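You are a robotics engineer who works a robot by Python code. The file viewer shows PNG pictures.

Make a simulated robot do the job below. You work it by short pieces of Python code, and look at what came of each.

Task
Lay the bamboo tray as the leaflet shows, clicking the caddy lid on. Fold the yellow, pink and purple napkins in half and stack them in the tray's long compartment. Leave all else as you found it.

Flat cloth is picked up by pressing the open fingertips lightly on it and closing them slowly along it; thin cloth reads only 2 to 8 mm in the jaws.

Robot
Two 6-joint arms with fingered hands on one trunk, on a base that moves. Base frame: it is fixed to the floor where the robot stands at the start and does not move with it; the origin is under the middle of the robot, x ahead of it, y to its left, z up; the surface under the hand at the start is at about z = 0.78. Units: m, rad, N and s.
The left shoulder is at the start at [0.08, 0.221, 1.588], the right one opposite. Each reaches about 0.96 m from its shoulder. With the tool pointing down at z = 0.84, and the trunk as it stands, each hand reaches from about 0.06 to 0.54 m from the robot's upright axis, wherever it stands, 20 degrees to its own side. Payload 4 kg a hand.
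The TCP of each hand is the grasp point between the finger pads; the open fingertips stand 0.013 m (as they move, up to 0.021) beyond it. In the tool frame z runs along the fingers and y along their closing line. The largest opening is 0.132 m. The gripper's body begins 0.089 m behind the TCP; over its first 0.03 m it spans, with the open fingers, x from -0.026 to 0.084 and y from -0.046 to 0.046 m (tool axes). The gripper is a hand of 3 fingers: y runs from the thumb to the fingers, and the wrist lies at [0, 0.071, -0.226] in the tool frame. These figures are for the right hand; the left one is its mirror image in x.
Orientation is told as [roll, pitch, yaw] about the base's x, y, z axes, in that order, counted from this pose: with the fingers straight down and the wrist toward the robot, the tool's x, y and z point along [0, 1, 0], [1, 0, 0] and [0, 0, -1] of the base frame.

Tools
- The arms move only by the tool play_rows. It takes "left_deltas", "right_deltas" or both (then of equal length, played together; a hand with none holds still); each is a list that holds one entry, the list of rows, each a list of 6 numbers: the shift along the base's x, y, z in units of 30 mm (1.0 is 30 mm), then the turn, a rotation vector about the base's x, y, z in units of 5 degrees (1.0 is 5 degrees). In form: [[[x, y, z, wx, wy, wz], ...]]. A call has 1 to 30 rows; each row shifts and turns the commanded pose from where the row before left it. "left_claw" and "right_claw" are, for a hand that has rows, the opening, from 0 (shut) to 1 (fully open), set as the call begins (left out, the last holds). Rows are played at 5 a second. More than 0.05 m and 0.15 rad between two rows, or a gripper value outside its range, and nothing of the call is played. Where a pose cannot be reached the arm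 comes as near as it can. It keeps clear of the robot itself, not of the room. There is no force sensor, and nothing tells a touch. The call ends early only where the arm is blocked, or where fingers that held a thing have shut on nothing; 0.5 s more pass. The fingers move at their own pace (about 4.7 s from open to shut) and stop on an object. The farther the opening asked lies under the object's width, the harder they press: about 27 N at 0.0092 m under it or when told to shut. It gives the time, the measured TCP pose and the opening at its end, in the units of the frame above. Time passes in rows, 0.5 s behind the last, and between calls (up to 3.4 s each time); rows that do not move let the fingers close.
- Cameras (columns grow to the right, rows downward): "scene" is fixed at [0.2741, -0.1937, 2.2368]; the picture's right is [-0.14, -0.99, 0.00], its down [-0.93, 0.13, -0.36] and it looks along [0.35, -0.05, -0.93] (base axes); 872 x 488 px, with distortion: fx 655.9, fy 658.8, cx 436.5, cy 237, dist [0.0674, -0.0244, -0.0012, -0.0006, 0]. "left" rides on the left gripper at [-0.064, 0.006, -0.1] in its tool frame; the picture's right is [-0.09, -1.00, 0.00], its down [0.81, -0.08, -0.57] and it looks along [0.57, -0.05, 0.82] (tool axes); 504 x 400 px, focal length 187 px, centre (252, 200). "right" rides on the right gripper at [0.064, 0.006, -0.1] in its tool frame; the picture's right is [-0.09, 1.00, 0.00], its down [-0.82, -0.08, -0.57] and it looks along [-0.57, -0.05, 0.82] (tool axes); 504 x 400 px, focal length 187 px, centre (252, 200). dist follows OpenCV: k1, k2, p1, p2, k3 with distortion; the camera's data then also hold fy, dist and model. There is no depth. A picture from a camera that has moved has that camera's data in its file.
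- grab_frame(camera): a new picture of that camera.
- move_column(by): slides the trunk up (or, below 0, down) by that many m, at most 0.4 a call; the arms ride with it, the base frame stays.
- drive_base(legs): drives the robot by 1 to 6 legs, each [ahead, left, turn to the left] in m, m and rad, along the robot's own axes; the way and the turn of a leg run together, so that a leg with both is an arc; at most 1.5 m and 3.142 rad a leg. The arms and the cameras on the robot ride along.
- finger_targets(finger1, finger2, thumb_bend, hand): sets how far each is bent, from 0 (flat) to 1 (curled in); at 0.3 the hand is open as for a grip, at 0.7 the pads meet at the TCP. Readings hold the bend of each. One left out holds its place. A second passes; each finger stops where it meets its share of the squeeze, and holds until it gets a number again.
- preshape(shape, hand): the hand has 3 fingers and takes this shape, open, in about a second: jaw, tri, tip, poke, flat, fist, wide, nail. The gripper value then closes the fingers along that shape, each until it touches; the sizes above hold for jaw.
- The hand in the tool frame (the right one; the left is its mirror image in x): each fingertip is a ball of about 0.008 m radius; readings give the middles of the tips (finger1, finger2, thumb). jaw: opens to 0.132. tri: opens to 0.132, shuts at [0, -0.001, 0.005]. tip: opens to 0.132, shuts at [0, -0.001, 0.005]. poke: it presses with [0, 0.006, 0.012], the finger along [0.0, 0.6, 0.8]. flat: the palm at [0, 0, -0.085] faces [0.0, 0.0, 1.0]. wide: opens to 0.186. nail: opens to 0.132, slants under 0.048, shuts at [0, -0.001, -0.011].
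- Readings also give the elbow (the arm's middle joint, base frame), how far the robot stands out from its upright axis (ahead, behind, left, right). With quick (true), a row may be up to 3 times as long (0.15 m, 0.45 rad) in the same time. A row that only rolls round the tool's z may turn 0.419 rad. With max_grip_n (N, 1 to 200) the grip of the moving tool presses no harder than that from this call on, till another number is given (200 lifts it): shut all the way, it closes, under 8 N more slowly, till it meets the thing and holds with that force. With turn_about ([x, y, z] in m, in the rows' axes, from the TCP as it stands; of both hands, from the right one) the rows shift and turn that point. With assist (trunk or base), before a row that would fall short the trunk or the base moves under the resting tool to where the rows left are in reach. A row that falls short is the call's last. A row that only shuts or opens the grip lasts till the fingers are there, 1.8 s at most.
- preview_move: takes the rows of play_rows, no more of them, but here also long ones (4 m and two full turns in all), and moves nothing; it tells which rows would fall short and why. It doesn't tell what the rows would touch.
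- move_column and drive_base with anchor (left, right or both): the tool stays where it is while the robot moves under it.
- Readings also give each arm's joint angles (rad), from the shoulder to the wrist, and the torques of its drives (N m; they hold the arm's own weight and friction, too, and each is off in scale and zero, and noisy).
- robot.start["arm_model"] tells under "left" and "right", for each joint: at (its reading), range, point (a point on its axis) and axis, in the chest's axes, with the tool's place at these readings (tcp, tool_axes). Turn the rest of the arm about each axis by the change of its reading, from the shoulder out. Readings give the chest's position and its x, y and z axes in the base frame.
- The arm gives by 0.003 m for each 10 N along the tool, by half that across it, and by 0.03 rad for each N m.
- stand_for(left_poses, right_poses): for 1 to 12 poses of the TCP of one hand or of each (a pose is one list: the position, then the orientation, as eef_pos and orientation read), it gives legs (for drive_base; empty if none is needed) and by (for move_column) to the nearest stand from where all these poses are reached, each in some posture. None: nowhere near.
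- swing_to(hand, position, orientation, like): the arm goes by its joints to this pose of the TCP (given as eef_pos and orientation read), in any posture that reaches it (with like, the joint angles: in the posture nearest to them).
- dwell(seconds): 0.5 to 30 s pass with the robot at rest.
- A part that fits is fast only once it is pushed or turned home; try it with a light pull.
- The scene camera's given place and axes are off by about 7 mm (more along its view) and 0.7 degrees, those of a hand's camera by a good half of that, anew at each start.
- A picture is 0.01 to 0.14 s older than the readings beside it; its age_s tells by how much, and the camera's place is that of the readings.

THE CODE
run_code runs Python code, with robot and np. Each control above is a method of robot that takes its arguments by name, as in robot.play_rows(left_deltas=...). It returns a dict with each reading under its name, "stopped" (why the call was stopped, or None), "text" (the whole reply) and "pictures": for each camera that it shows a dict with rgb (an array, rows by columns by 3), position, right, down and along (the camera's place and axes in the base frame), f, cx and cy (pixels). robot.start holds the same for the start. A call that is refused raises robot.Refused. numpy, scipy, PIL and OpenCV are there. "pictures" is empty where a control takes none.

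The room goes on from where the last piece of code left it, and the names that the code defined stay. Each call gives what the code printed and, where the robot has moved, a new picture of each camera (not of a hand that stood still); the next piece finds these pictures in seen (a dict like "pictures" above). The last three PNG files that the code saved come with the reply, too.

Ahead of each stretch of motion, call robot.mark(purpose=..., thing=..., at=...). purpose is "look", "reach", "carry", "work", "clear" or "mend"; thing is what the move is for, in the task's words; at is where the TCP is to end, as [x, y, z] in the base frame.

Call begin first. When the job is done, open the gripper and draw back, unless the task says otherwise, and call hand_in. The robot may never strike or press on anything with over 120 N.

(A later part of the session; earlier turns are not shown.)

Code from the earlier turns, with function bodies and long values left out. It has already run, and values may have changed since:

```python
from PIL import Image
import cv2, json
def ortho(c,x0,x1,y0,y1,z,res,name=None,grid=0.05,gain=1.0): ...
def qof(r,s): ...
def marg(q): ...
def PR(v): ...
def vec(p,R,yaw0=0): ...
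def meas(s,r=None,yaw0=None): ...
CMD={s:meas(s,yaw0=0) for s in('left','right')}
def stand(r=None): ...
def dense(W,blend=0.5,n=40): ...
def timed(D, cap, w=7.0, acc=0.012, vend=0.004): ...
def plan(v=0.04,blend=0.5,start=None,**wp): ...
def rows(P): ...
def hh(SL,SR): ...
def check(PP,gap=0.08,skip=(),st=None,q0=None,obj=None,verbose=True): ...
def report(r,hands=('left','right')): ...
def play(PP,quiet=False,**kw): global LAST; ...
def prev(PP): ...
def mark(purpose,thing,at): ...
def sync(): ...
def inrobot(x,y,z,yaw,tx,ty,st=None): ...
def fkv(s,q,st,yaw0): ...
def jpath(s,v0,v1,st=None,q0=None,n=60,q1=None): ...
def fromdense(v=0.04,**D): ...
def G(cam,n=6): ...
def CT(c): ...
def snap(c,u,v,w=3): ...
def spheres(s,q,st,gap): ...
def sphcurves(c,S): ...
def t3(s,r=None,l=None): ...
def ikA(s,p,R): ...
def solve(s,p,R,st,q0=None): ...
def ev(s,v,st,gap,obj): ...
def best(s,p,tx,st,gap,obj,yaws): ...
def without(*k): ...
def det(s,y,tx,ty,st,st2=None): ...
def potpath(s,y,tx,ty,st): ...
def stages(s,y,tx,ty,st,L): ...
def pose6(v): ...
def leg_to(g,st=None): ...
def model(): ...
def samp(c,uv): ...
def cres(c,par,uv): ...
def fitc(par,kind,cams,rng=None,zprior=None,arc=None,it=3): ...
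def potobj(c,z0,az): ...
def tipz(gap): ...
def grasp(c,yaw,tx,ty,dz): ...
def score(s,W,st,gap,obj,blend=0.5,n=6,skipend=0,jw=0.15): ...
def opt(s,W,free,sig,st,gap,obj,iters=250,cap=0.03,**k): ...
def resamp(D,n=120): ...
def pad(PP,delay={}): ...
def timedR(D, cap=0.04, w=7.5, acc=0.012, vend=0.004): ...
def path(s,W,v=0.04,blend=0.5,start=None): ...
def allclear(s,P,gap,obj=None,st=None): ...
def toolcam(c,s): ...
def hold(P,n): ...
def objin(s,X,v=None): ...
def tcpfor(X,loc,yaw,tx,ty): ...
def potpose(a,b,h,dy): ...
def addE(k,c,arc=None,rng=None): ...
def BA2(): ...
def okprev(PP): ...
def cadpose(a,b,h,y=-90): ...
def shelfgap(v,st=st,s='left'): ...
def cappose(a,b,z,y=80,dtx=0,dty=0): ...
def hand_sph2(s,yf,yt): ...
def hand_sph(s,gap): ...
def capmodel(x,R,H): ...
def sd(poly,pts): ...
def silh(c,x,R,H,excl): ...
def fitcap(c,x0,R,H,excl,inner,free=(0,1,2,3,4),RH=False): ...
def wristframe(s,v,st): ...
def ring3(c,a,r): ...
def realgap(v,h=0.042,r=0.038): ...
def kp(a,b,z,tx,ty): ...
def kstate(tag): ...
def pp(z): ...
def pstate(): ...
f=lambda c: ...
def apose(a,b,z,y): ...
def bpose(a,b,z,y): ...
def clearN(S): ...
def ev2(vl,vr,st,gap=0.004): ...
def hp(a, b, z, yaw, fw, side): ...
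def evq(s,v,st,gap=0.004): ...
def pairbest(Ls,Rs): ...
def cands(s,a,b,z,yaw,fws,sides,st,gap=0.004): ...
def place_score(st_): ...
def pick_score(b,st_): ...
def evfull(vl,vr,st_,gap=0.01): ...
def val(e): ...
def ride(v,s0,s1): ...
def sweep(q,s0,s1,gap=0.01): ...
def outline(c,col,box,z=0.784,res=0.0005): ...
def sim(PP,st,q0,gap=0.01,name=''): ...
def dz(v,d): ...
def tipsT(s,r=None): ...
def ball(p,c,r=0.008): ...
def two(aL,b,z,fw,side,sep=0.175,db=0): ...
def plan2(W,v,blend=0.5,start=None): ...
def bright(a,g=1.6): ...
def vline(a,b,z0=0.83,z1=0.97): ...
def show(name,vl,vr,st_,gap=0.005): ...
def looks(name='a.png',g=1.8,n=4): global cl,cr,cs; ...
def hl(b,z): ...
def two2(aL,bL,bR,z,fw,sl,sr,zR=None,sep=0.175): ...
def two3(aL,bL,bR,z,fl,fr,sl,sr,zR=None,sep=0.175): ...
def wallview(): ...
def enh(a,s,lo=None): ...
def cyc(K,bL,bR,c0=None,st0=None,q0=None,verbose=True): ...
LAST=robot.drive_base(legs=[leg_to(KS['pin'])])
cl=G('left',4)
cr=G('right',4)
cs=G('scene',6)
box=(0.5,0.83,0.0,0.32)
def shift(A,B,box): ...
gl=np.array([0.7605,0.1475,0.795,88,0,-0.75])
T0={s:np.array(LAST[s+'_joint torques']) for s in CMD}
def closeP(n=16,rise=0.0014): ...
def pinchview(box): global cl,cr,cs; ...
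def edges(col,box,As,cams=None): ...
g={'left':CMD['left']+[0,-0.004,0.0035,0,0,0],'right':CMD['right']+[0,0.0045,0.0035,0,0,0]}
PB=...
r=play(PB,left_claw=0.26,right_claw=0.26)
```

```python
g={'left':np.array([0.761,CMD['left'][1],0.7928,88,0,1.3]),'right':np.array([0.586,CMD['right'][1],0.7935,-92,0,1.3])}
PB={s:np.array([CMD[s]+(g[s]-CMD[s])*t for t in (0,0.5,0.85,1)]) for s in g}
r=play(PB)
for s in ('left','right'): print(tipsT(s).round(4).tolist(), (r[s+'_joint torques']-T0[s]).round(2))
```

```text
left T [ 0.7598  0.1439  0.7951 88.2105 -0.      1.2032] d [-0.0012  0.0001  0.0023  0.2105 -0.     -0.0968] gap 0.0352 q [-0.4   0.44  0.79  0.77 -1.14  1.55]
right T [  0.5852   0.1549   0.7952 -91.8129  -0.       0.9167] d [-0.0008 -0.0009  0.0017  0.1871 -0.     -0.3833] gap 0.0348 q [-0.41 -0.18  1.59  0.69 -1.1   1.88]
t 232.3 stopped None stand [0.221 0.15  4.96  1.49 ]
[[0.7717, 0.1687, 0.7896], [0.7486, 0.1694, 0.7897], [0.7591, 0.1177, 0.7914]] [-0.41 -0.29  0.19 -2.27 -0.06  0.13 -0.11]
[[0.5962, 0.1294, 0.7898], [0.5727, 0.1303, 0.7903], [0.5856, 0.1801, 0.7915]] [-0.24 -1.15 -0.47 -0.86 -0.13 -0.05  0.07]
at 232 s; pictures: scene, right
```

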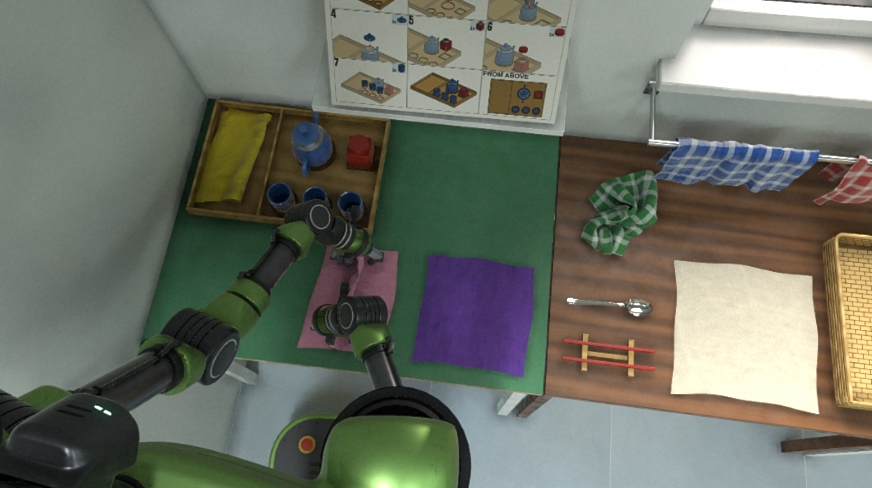

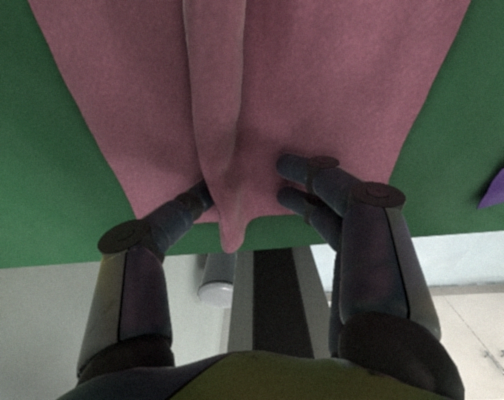

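```python
d={'left':np.array([0,-0.014,0,0,0,0]),'right':np.array([0,0.016,0,0,0,0])}
PB={s:np.array([CMD[s]+d[s]*t for t in (0,0.22,0.42,0.62,0.82,1,1)]) for s in d}
mark('work','pink napkin',PB['left'][-1])
r=play(PB,left_claw=0.0,right_claw=0.0,quiet=True); report(r); pinchview(box); edges('pin',box,(0.56,0.585,0.67,0.76,0.785))
```

```text
left T [ 0.7602  0.1304  0.7954 88.2095  0.1146  0.974 ] d [-0.0008  0.0006  0.0026  0.2095  0.1146 -0.326 ] gap 0.0092 q [-0.43  0.47  0.75  0.77 -1.11  1.56]
right T [  0.5845   0.1706   0.7956 -91.9838  -0.1146   0.974 ] d [-0.0015 -0.0012  0.0021  0.0162 -0.1146 -0.326 ] gap 0.0084 q [-0.46 -0.16  1.57  0.68 -1.08  1.92]
t 234.1 stopped None stand [0.221 0.15  4.96  1.49 ]
[[0.7716, 0.1354, 0.7892], [0.7489, 0.1649, 0.7901], [0.7596, 0.1232, 0.7916]] [-0.66 -0.4   0.07 -1.25  0.24  0.39 -0.34] [0.71, 0.54, 0.7]
[[0.5958, 0.1402, 0.7901], [0.5722, 0.1642, 0.7896], [0.5854, 0.1772, 0.7911]] [ 0.22  0.72 -0.26 -1.5   0.5   0.09 -0.03] [0.56, 0.7, 0.7]
scene 0.560: 0.2510 0.1455 mid 0.1982 | 0.585: 0.2475 0.2305 mid 0.2390 | 0.670: 0.2385 0.0560 mid 0.1472 | 0.760: 0.2245 0.0540 mid 0.1392 | 0.785: 0.2250 0.0540 mid 0.1395
left 0.560: 0.2195 0.0740 mid 0.1467 | 0.585: 0.2130 0.0710 mid 0.1420 | 0.670: 0.1895 0.0650 mid 0.1273 | 0.760: 0.2235 0.0530 mid 0.1382 | 0.785: 0.2235 0.0520 mid 0.1377
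right 0.560: 0.1730 0.1140 mid 0.1435 | 0.585: 0.2475 0.0715 mid 0.1595 | 0.670: 0.2375 0.1675 mid 0.2025
at 234 s; pictures: scene, right, left, c.png
```

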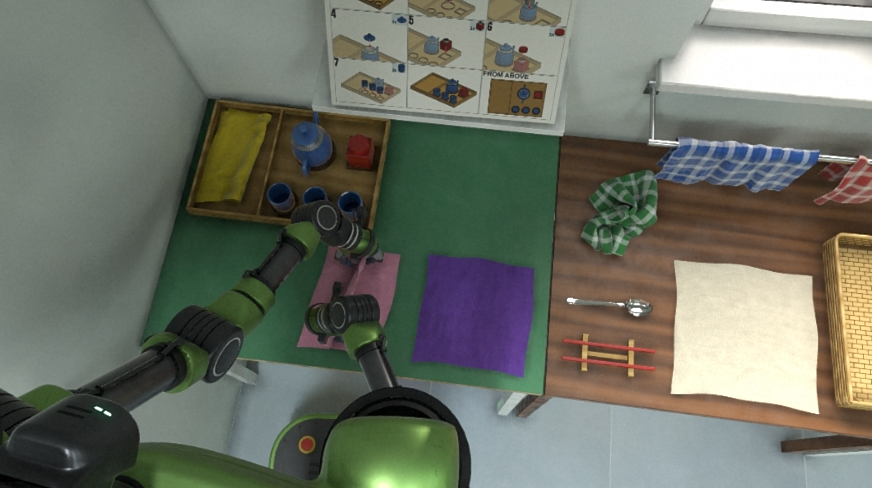

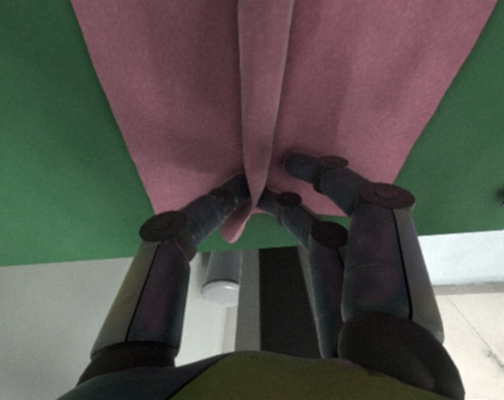

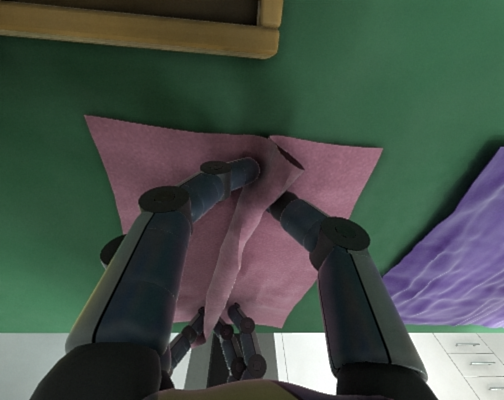

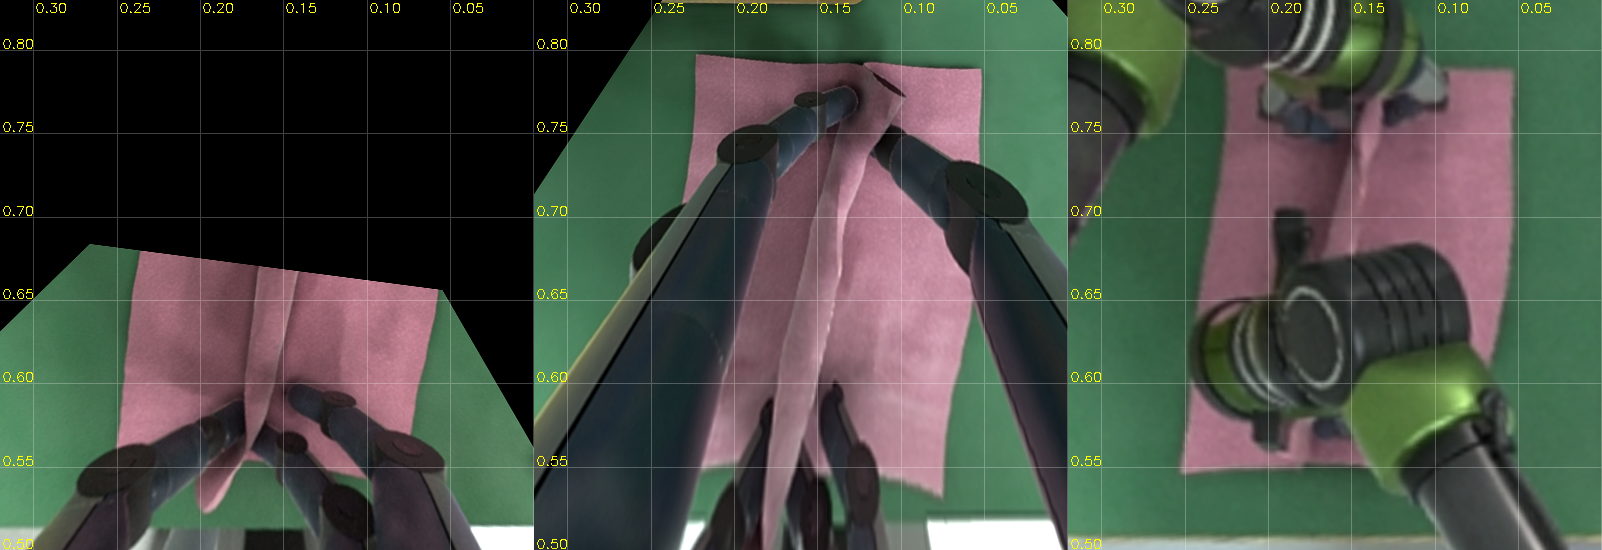

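```python
g={'left':CMD['left']+[0,0,-0.0007,0,0,-3.8],'right':CMD['right']+[0,0,-0.0007,0,0,-3.8]}
PB={s:np.array([CMD[s]+(g[s]-CMD[s])*t for t in (0,0.6,1)]) for s in g}
mark('mend','pink napkin',g['left'])
r=play(PB,quiet=True); report(r)
for s in ('left','right'): print(tipsT(s).round(4).tolist(), (r[s+'_joint torques']-T0[s]).round(2),r[s+'_bend'])
if not r['stopped']:
    for s in ('left','right'): LAST=robot.finger_targets(thumb_bend=0.59,hand=s)
    report(LAST); pinchview(box); edges('pin',box,(0.56,0.585,0.67,0.76,0.785))
```

```text
left T [ 0.76    0.1298  0.7956 88.3213 -0.1718 -2.521 ] d [-0.001   0.      0.0035  0.3213 -0.1718 -0.021 ] gap 0.0 q [-0.46  0.48  0.76  0.7  -1.1   1.62]
right T [  0.5848   0.1717   0.7957 -91.9885  -0.1718  -2.521 ] d [-0.0012 -0.0001  0.0029  0.0115 -0.1718 -0.021 ] gap 0.0012 q [-0.5  -0.14  1.56  0.6  -1.09  2.  ]
t 235.5 stopped None stand [0.22 0.15 4.96 1.49]
[[0.7724, 0.1347, 0.7887], [0.7485, 0.1502, 0.7931], [0.7604, 0.1266, 0.7909]] [ 0.48 -1.01 -0.06 -3.03 -0.32  0.28 -0.14] [0.71, 0.63, 0.7]
[[0.5956, 0.153, 0.7932], [0.5724, 0.165, 0.7901], [0.5843, 0.1737, 0.7928]] [ 0.26  0.63 -0.12 -2.43 -0.82  0.28 -0.3 ] [0.65, 0.7, 0.7]
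left T [ 0.76    0.1304  0.7945 88.2678 -0.     -2.2918] d [-0.001   0.0006  0.0024  0.2678 -0.      0.2082] gap 0.0032 q [-0.45  0.48  0.75  0.7  -1.1   1.62]
right T [  0.5851   0.1708   0.7951 -91.9847  -0.      -2.521 ] d [-0.0009 -0.001   0.0023  0.0153 -0.     -0.021 ] gap 0.0284 q [-0.5  -0.14  1.56  0.6  -1.08  1.99]
t 238.4 stopped None stand [0.221 0.15  4.96  1.49 ]
[[0.7714, 0.1201, 0.7934], [0.7481, 0.1499, 0.792], [0.7591, 0.1065, 0.7898]] [-0.74  0.35  0.2  -2.19  0.15  0.33 -0.12] [0.77, 0.64, 0.6]
[[0.596, 0.1521, 0.7926], [0.5732, 0.1789, 0.7941], [0.5861, 0.1943, 0.7905]] [ 0.25  0.97 -0.04 -1.74  0.39  0.05 -0.08] [0.65, 0.77, 0.6]
scene 0.560: 0.2715 0.1590 mid 0.2152 | 0.585: 0.2660 0.2380 mid 0.2520 | 0.670: 0.2420 0.0575 mid 0.1497 | 0.760: 0.2135 0.0480 mid 0.1308 | 0.785: 0.2095 0.1945 mid 0.2020
left 0.560: 0.1995 0.0845 mid 0.1420 | 0.585: 0.1945 0.0795 mid 0.1370 | 0.670: 0.1765 0.0335 mid 0.1050 | 0.760: 0.2130 0.0475 mid 0.1303 | 0.785: 0.2090 0.0705 mid 0.1398
right 0.560: 0.2155 0.1230 mid 0.1693 | 0.585: 0.2660 0.0795 mid 0.1728 | 0.670: 0.2415 0.1565 mid 0.1990
at 239 s; pictures: scene, right, left, c.png
```

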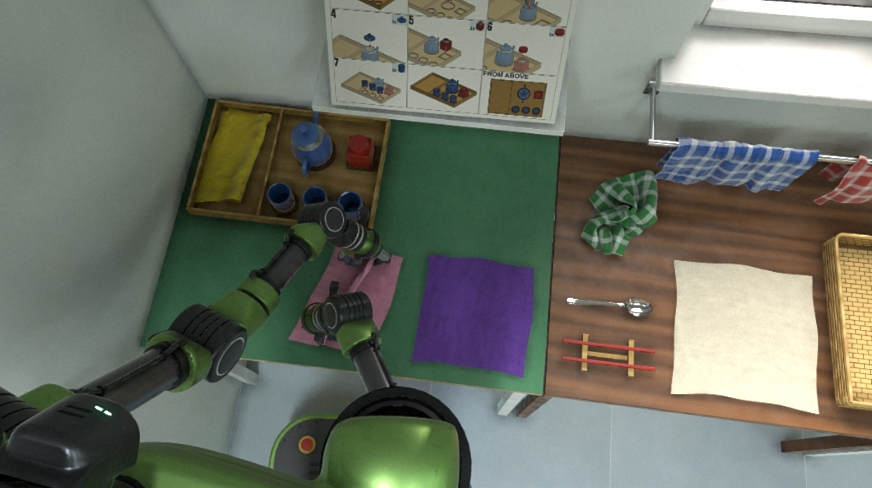

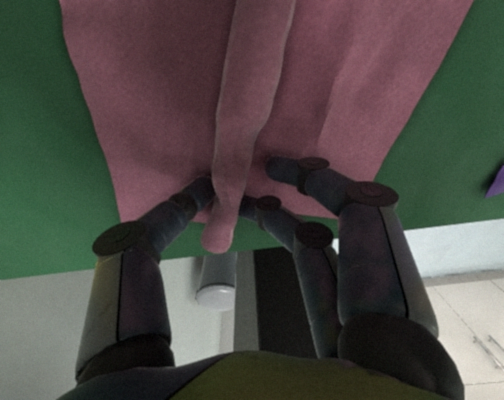

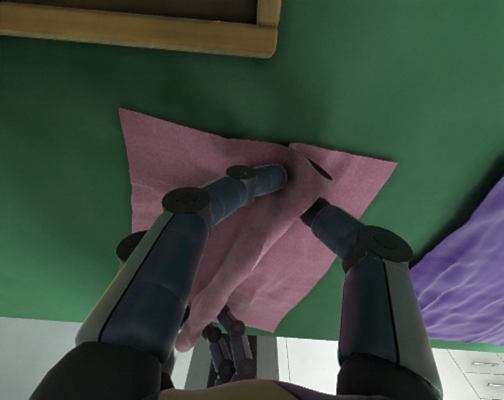

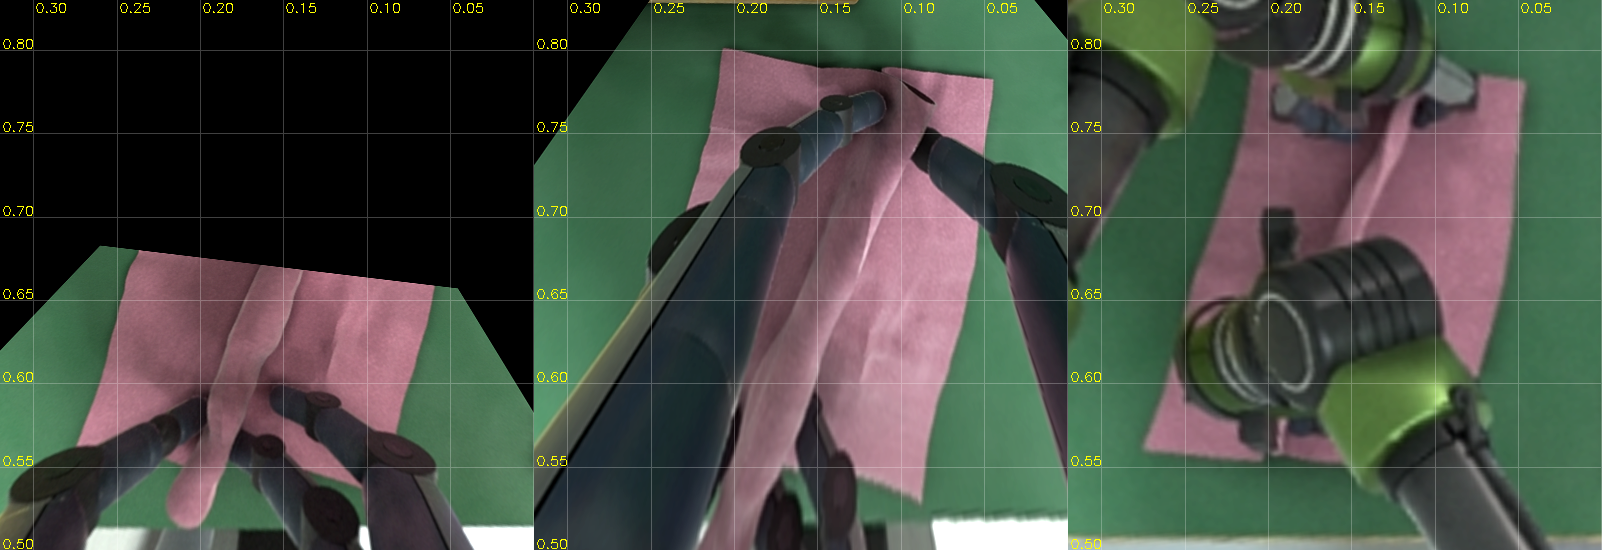

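```python
g={'left':CMD['left']+[0,0.003,0,0,0,2.1],'right':CMD['right']+[0,-0.003,0,0,0,2.1]}
PB={s:np.array([CMD[s],CMD[s]+[0,0,0,0,0,2.1]]+[CMD[s]+[0,0,0,0,0,2.1]+(g[s]-CMD[s]-[0,0,0,0,0,2.1])*t for t in (0.2,0.4,0.6,0.8,1,1)]) for s in g}
mark('mend','pink napkin',g['left'])
r=play(PB,left_claw=0.43,right_claw=0.43,quiet=True); report(r); pinchview(box); edges('pin',box,(0.56,0.585,0.67,0.76,0.785))
```

```text
left T [ 0.7603  0.1326  0.7941 88.3241 -0.2865 -0.4011] d [-0.0007 -0.0002  0.002   0.3241 -0.2865 -0.0011] gap 0.0384 q [-0.44  0.46  0.77  0.74 -1.1   1.58]
right T [  0.5848   0.1676   0.7947 -92.0983   0.2292  -0.5157] d [-0.0012 -0.0012  0.0019 -0.0983  0.2292 -0.1157] gap 0.0528 q [-0.47 -0.16  1.57  0.64 -1.08  1.94]
t 240.8 stopped None stand [0.221 0.149 4.96  1.49 ]
[[0.7734, 0.154, 0.79], [0.7492, 0.1568, 0.7894], [0.7599, 0.1038, 0.7906]] [ 0.19 -1.79  0.24 -2.01 -0.3  -0.15  0.01] [0.62, 0.61, 0.57]
[[0.5954, 0.132, 0.7903], [0.5719, 0.1338, 0.7901], [0.5859, 0.2023, 0.7908]] [ 0.69 -0.05 -0.29 -1.06  0.15  0.   -0.09] [0.54, 0.54, 0.54]
scene 0.560: 0.2820 0.1500 mid 0.2160 | 0.585: 0.2755 0.2325 mid 0.2540 | 0.670: 0.2515 0.0545 mid 0.1530 | 0.760: 0.2225 0.0500 mid 0.1362 | 0.785: 0.2195 0.1795 mid 0.1995
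left 0.560: 0.2365 0.0760 mid 0.1562 | 0.585: 0.2315 0.0715 mid 0.1515 | 0.670: 0.2070 0.0290 mid 0.1180 | 0.760: 0.2230 0.0490 mid 0.1360 | 0.785: 0.2185 0.0640 mid 0.1412
right 0.560: 0.2835 0.1360 mid 0.2098 | 0.585: 0.2755 0.0715 mid 0.1735 | 0.670: 0.2515 0.1605 mid 0.2060
at 241 s; pictures: scene, right, left, c.png
```

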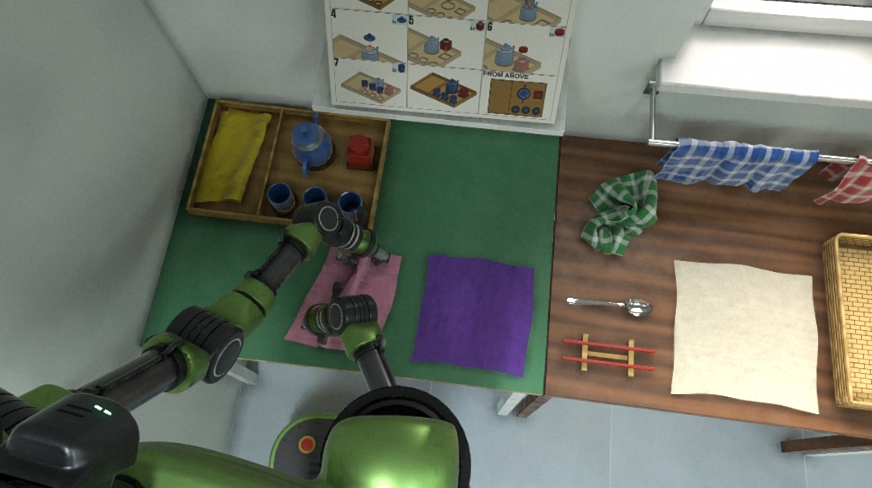

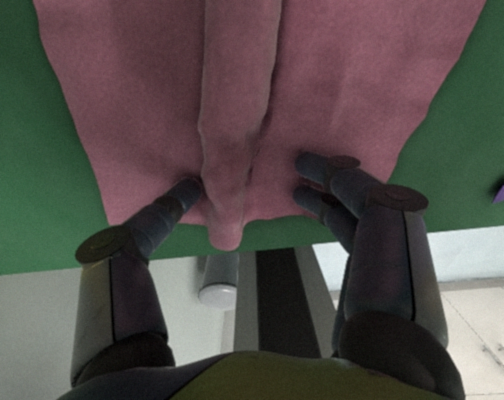

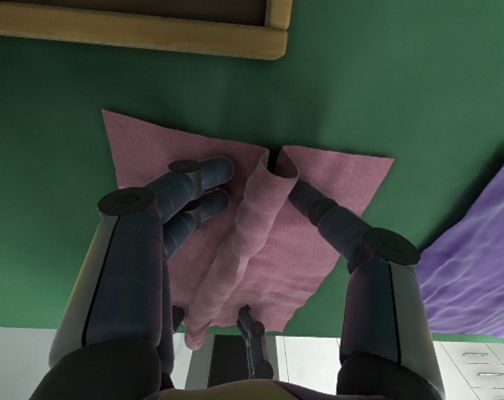

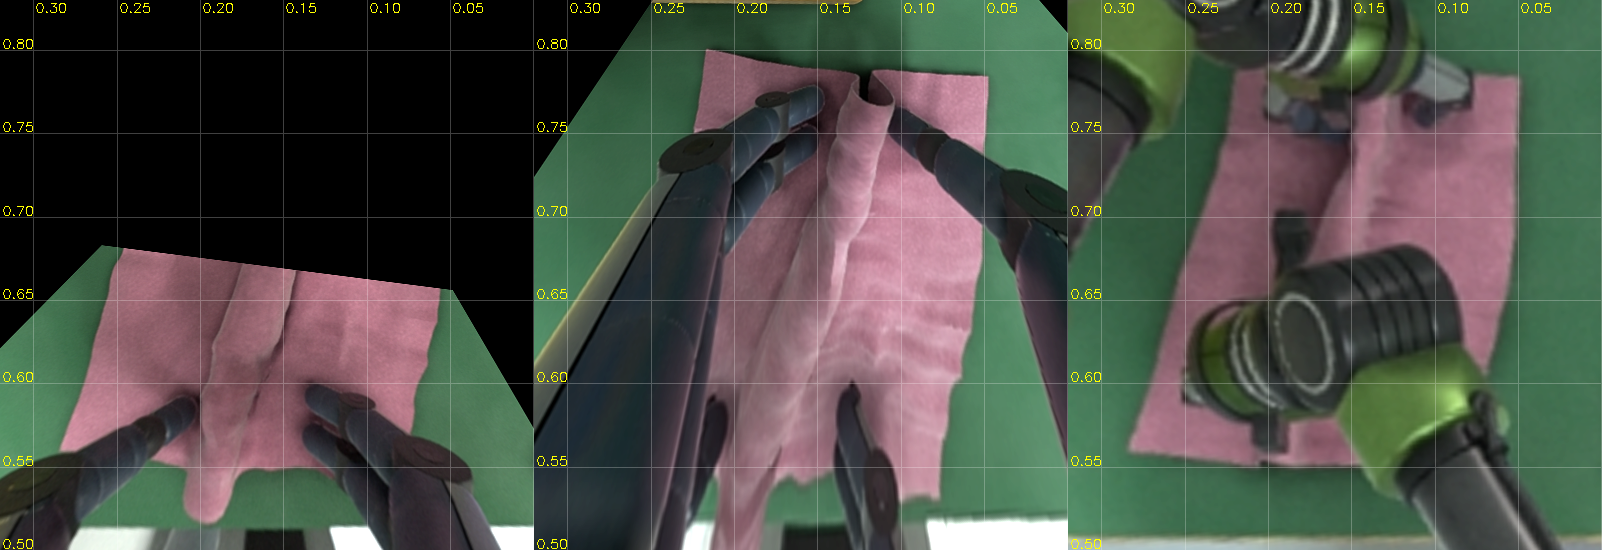

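```python
r_=robot.grab_frame(camera='scene'); print({k:v for k,v in r_.items() if 'gap' in k or 'bend' in k or 'time' in k or 'fingertips' in k}); print(LAST['text'][-300:])
Image.fromarray(bright(np.hstack([cl['rgb'][90:360,80:420],cr['rgb'][0:270,60:400]]),1.6)).resize((2040,810),Image.LANCZOS).save('a.png')
```

```text
{}
n about the tool's z of: [0.698, -1.396]
trunk travel left (down, up): [-0.741, 0.099]
robot x, y, heading: [0.2491, 0.0885, -0.17]
stands out: [0.63, 0.29, 0.32, 0.32]
chest position: [0.2518, 0.0885, 1.4898]
chest axes: [[0.9855, -0.1699, -0.0007], [0.1699, 0.9855, 0.0004], [0.0007, -0.0005, 1.0]]
at 241 s; pictures: none, as the robot has not moved
```

```python
mark('work','pink napkin',CMD['left'])
for s in ('right','left'): LAST=robot.finger_targets(finger1=0.695,finger2=0.695,thumb_bend=0.695,hand=s)
report(LAST); pinchview(box); edges('pin',box,(0.56,0.585,0.67,0.76,0.785))
```

```text
left T [ 0.7603  0.1314  0.796  88.3248 -0.2865 -0.1146] d [-0.0007 -0.0014  0.0039  0.3248 -0.2865  0.2854] gap 0.0136 q [-0.44  0.46  0.77  0.75 -1.11  1.58]
right T [  0.5849   0.1697   0.7978 -91.9855   0.2865   0.2865] d [-0.0011  0.0009  0.005   0.0145  0.2865  0.6865] gap 0.0292 q [-0.47 -0.16  1.58  0.66 -1.08  1.94]
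t 244.0 stopped None stand [0.22 0.15 4.96 1.49]
[[0.7721, 0.141, 0.7911], [0.7487, 0.1415, 0.7913], [0.76, 0.1155, 0.791]] [ 1.61 -2.46  0.02 -3.88 -1.01  0.06 -0.07] [0.69, 0.69, 0.67]
[[0.5959, 0.1587, 0.7924], [0.573, 0.1599, 0.7911], [0.5865, 0.2035, 0.7896]] [ 2.65 -4.3  -0.11 -3.31 -2.   -0.34 -0.17] [0.69, 0.69, 0.61]
scene 0.560: 0.2785 0.1490 mid 0.2137 | 0.585: 0.2720 0.2325 mid 0.2522 | 0.670: 0.2500 0.0605 mid 0.1552 | 0.760: 0.2230 0.0670 mid 0.1450 | 0.785: 0.2190 0.0690 mid 0.1440
left 0.560: 0.2260 0.0720 mid 0.1490 | 0.585: 0.2205 0.0705 mid 0.1455 | 0.670: 0.1875 0.0470 mid 0.1172 | 0.760: 0.2230 0.0625 mid 0.1427 | 0.785: 0.2185 0.0635 mid 0.1410
right 0.560: 0.2790 0.0725 mid 0.1758 | 0.585: 0.2715 0.0710 mid 0.1713 | 0.670: 0.2490 0.1560 mid 0.2025
at 244 s; pictures: scene, right, left, c.png
```

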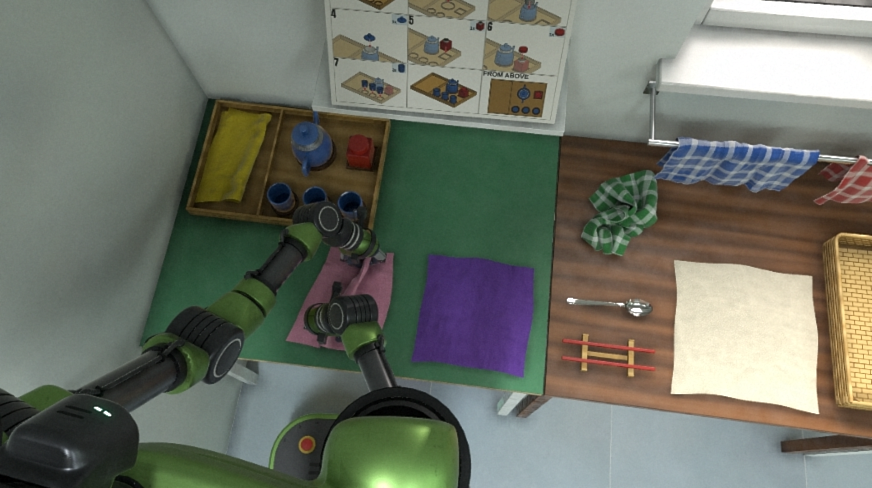

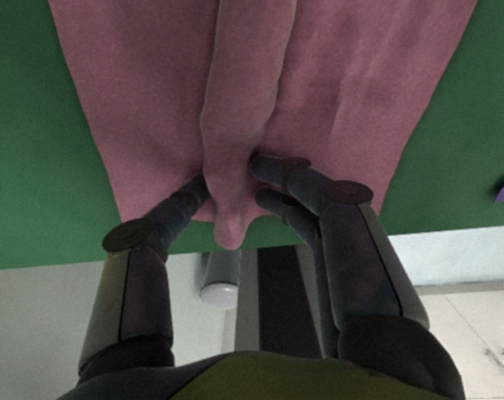

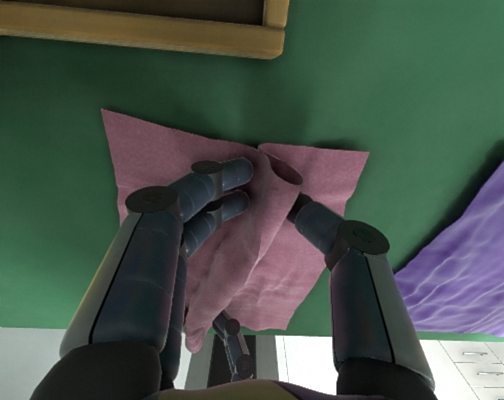

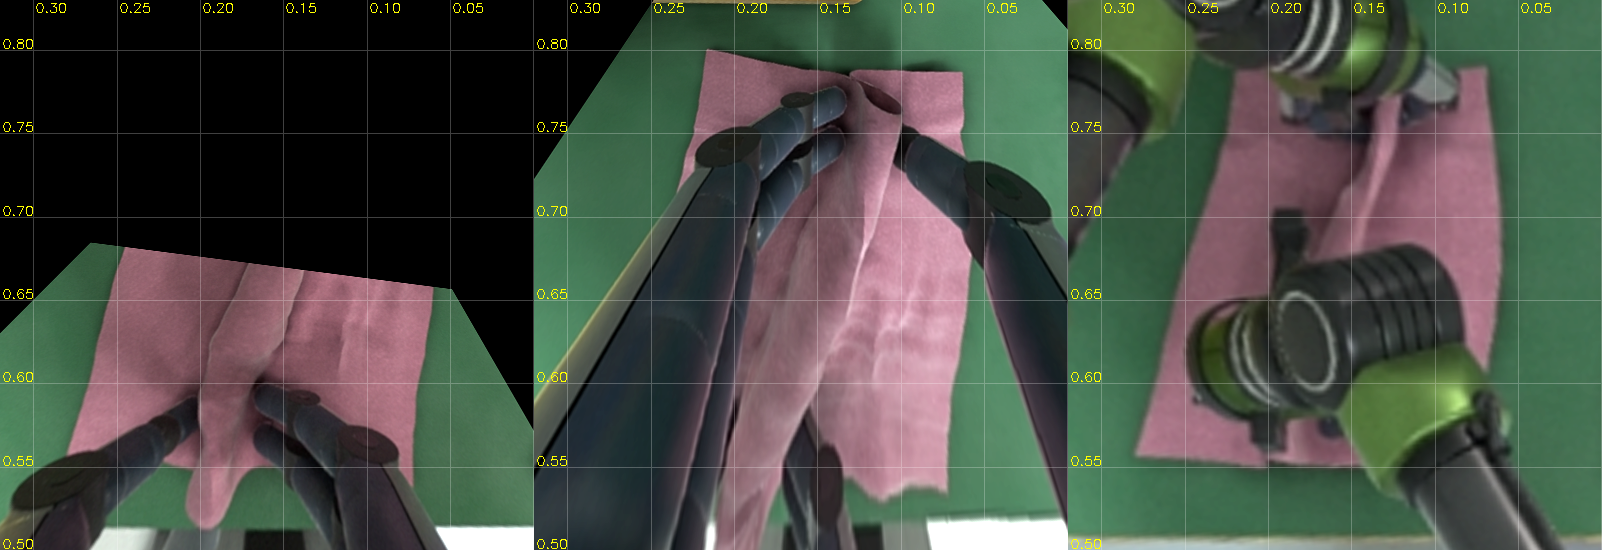

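```python
mark('mend','pink napkin',CMD['left'])
LAST=robot.finger_targets(thumb_bend=0.53,hand='right'); LAST=robot.finger_targets(thumb_bend=0.57,hand='left')
report(LAST); pinchview(box); edges('pin',box,(0.56,0.585,0.67,0.76,0.785))
```

```text
left T [ 0.7602  0.1334  0.7943 88.3242 -0.1719 -0.573 ] d [-0.0008  0.0006  0.0022  0.3242 -0.1719 -0.173 ] gap 0.0268 q [-0.44  0.46  0.77  0.74 -1.1   1.59]
right T [  0.5847   0.1676   0.7952 -92.0986   0.1719  -0.5157] d [-0.0013 -0.0012  0.0024 -0.0986  0.1719 -0.1157] gap 0.0544 q [-0.47 -0.16  1.57  0.64 -1.08  1.94]
t 246.9 stopped None stand [0.221 0.15  4.96  1.49 ]
[[0.7722, 0.1421, 0.7894], [0.7493, 0.1424, 0.7894], [0.7604, 0.1024, 0.7911]] [-0.94 -0.45  0.01 -2.32 -0.11  0.1   0.04] [0.7, 0.7, 0.56]
[[0.5957, 0.1565, 0.7899], [0.5728, 0.1577, 0.7887], [0.5871, 0.2263, 0.7905]] [-0.19 -0.2  -0.17 -1.14  0.16  0.14  0.  ] [0.69, 0.68, 0.38]
scene 0.560: 0.2565 0.1500 mid 0.2032 | 0.585: 0.2940 0.2365 mid 0.2652 | 0.670: 0.2595 0.0580 mid 0.1588 | 0.760: 0.2220 0.0570 mid 0.1395 | 0.785: 0.2185 0.0595 mid 0.1390
left 0.560: 0.2275 0.0720 mid 0.1497 | 0.585: 0.2045 0.0695 mid 0.1370 | 0.670: 0.1885 0.0270 mid 0.1078 | 0.760: 0.2225 0.0555 mid 0.1390 | 0.785: 0.2180 0.0550 mid 0.1365
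right 0.560: 0.2400 0.0725 mid 0.1562 | 0.585: 0.2945 0.0700 mid 0.1822 | 0.670: 0.2585 0.1590 mid 0.2087
at 247 s; pictures: scene, right, left, c.png
```

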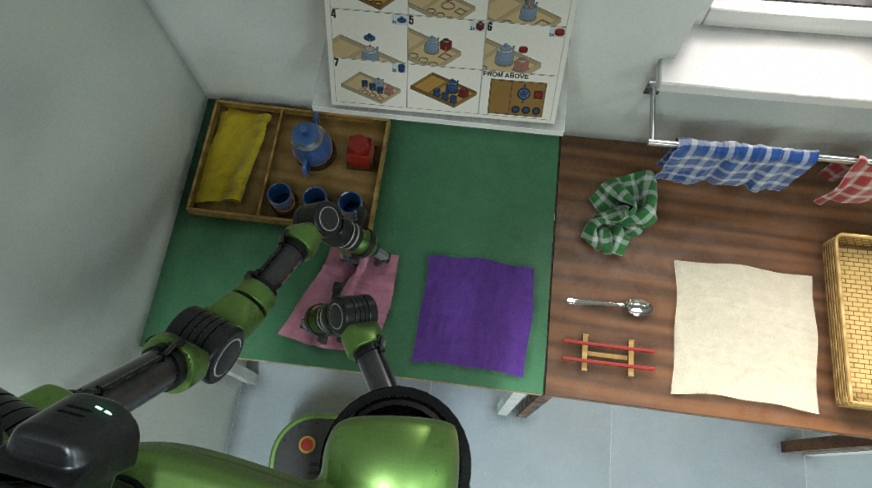

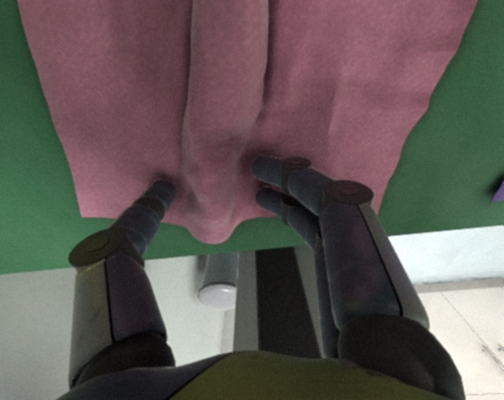

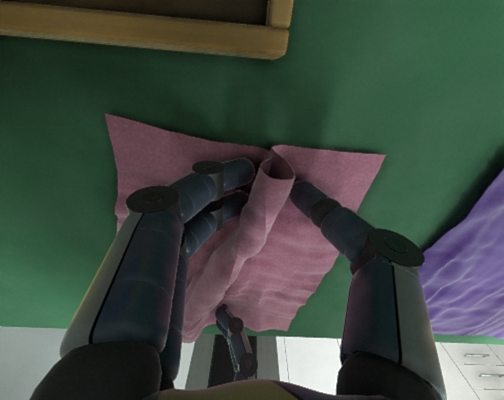

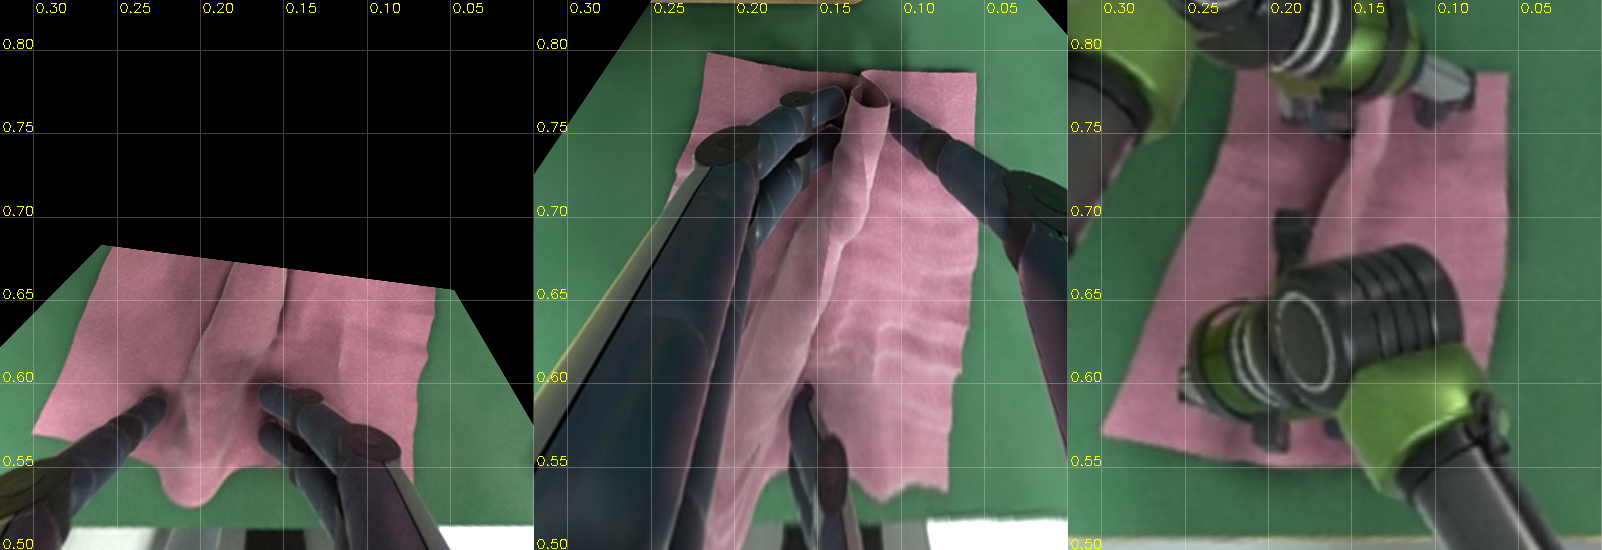

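```python
g={'left':np.array([0.761,0.140,0.798,82,0,5.0]),'right':np.array([0.587,0.176,0.7975,-98,0,-0.75])}
PB={s:np.array([CMD[s],dz(CMD[s],0.003),dz(CMD[s],0.005)]+[dz(CMD[s],0.005)+(g[s]-dz(CMD[s],0.005))*t for t in (0.15,0.35,0.6,0.85,1,1)]) for s in g}
q=sim(PB,stand(),{s:qof(LAST,s) for s in CMD},0.08)
mark('mend','pink napkin',g['right'])
r=play(PB,right_claw=0.6,quiet=True); report(r); box=(0.5,0.83,0.0,0.33); pinchview(box); edges('pin',box,(0.575,0.587,0.60,0.67,0.76,0.785))
```

```text
rows 8 l clr 0.050 r3@0 jm 0.67 err 0.0001 dq 0.05 | r clr 0.054 table@0 jm 0.92 err 0.0002 dq 0.03 hh 0.053@0
left T [ 0.7606  0.1405  0.7987 82.0353 -0.2857  5.0993] d [-0.0004  0.0005  0.0007  0.0353 -0.2857  0.0993] gap 0.0284 q [-0.38  0.48  0.74  0.84 -1.21  1.4 ]
right T [  0.5858   0.1751   0.7986 -98.0014  -0.1146  -0.573 ] d [-0.0012 -0.0009  0.0011 -0.0014 -0.1146  0.177 ] gap 0.0796 q [-0.5  -0.16  1.59  0.6  -1.01  2.08]
t 249.0 stopped None stand [0.222 0.15  4.96  1.49 ]
[[0.7734, 0.1473, 0.793], [0.7507, 0.1501, 0.7929], [0.7562, 0.1078, 0.7976]] [-0.46  1.35  0.12 -0.74  0.15  0.07 -0.07] [0.7, 0.69, 0.56]
[[0.5912, 0.1264, 0.7939], [0.5668, 0.1293, 0.7939], [0.5925, 0.2225, 0.794]] [ 1.41  0.72 -0.17 -0.24  0.05  0.21 -0.09] [0.46, 0.46, 0.46]
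scene 0.575: 0.2975 0.0565 mid 0.1770 | 0.587: 0.2915 0.0570 mid 0.1743 | 0.600: 0.2855 0.0570 mid 0.1713 | 0.670: 0.2595 0.0510 mid 0.1552 | 0.760: 0.2215 0.0565 mid 0.1390 | 0.785: 0.0895 0.0580 mid 0.0738
left 0.575: 0.2205 0.0565 mid 0.1385 | 0.587: 0.2220 0.0555 mid 0.1388 | 0.600: 0.2270 0.0565 mid 0.1417 | 0.670: 0.2060 0.0530 mid 0.1295 | 0.760: 0.2215 0.0550 mid 0.1383 | 0.785: 0.2180 0.0555 mid 0.1368
right 0.575: 0.2970 0.0570 mid 0.1770 | 0.587: 0.2915 0.0560 mid 0.1738 | 0.600: 0.2855 0.0575 mid 0.1715 | 0.670: 0.2585 0.1570 mid 0.2077
at 249 s; pictures: scene, right, left, c.png
```

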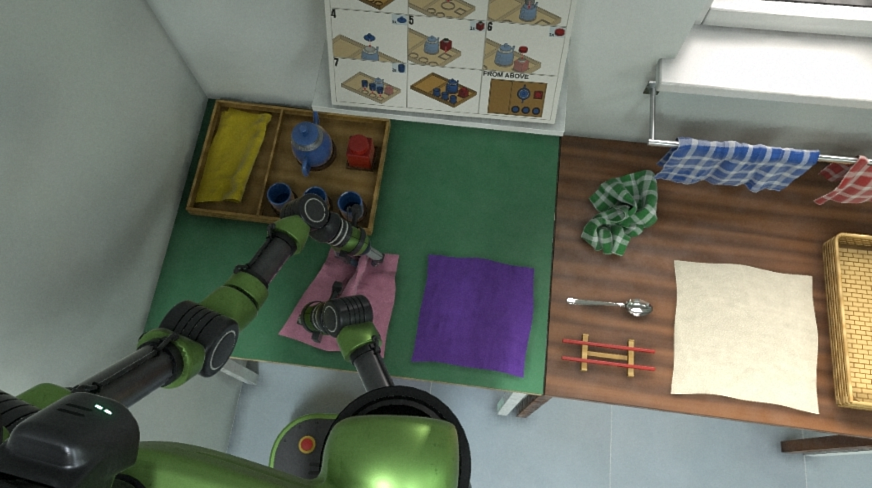

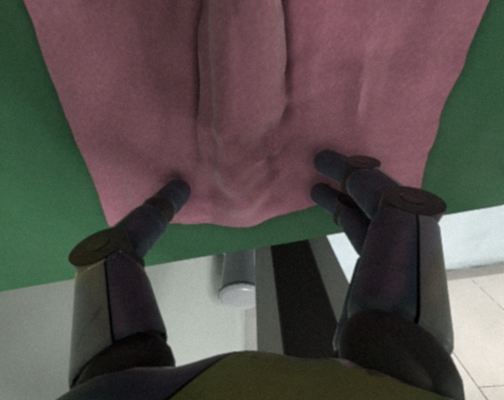

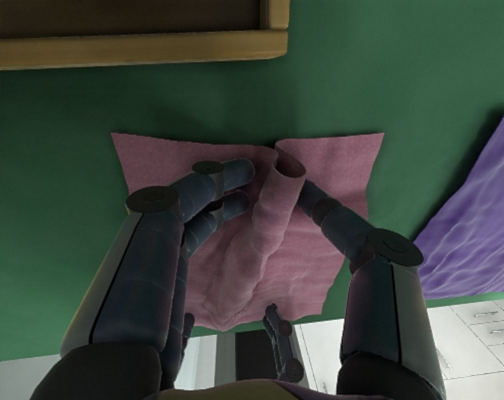

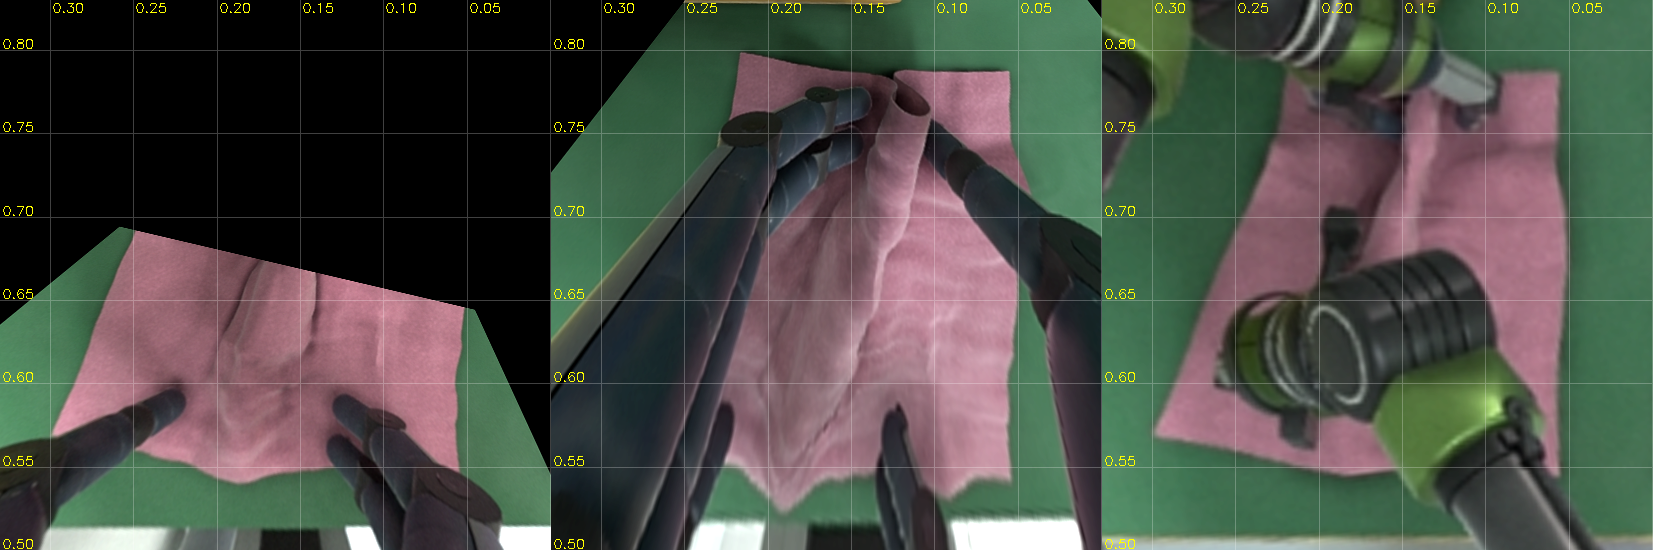

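```python
g={'left':CMD['left']+[0,0,-0.0043,0,0,0],'right':CMD['right']+[-0.001,-0.011,-0.0052,0,0,0]}
PB={'left':np.array([CMD['left']+(g['left']-CMD['left'])*t for t in (0,0.2,0.5,0.85,1)]),
    'right':np.array([CMD['right'],CMD['right']+[-0.0005,-0.006,0,0,0,0],dz(g['right'],0.004),dz(g['right'],0.0012),g['right']])}
mark('work','pink napkin',g['right'])
r=play(PB,quiet=True)
LAST=robot.finger_targets(thumb_bend=0.72,hand='left')
report(LAST); pinchview(box); edges('pin',box,(0.575,0.587,0.60,0.67,0.76,0.785))
```

```text
left T [ 0.7601  0.14    0.7954 81.9207 -0.2857  5.0993] d [-0.0009 -0.      0.0017 -0.0793 -0.2857  0.0993] gap 0.0048 q [-0.38  0.48  0.71  0.85 -1.2   1.39]
right T [  0.5847   0.1639   0.7944 -98.0013  -0.1146  -0.5157] d [-0.0013 -0.0011  0.0021 -0.0013 -0.1146  0.2343] gap 0.0796 q [-0.47 -0.18  1.59  0.61 -1.02  2.04]
t 251.4 stopped None stand [0.221 0.15  4.96  1.49 ]
[[0.7729, 0.1467, 0.7897], [0.7501, 0.1496, 0.7896], [0.7581, 0.1327, 0.7931]] [-0.14 -0.15 -0.02 -1.38  0.07 -0.21  0.06] [0.69, 0.69, 0.72]
[[0.5901, 0.1153, 0.7896], [0.5657, 0.1181, 0.7897], [0.591, 0.2125, 0.79]] [ 0.8  -0.5  -0.67 -1.61 -0.25  0.12 -0.05] [0.46, 0.46, 0.46]
scene 0.575: 0.2975 0.1565 mid 0.2270 | 0.587: 0.2915 0.2275 mid 0.2595 | 0.600: 0.2860 0.0575 mid 0.1718 | 0.670: 0.2595 0.0545 mid 0.1570 | 0.760: 0.2215 0.0655 mid 0.1435 | 0.785: 0.1120 0.0695 mid 0.0908
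left 0.575: 0.2515 0.0545 mid 0.1530 | 0.587: 0.2475 0.0570 mid 0.1522 | 0.600: 0.2265 0.0605 mid 0.1435 | 0.670: 0.2045 0.0810 mid 0.1428 | 0.760: 0.2220 0.0645 mid 0.1433 | 0.785: 0.2180 0.0665 mid 0.1423
right 0.575: 0.2970 0.0565 mid 0.1768 | 0.587: 0.2920 0.0565 mid 0.1743 | 0.600: 0.2855 0.0575 mid 0.1715 | 0.670: 0.2585 0.1545 mid 0.2065
at 251 s; pictures: scene, right, left, c.png
```

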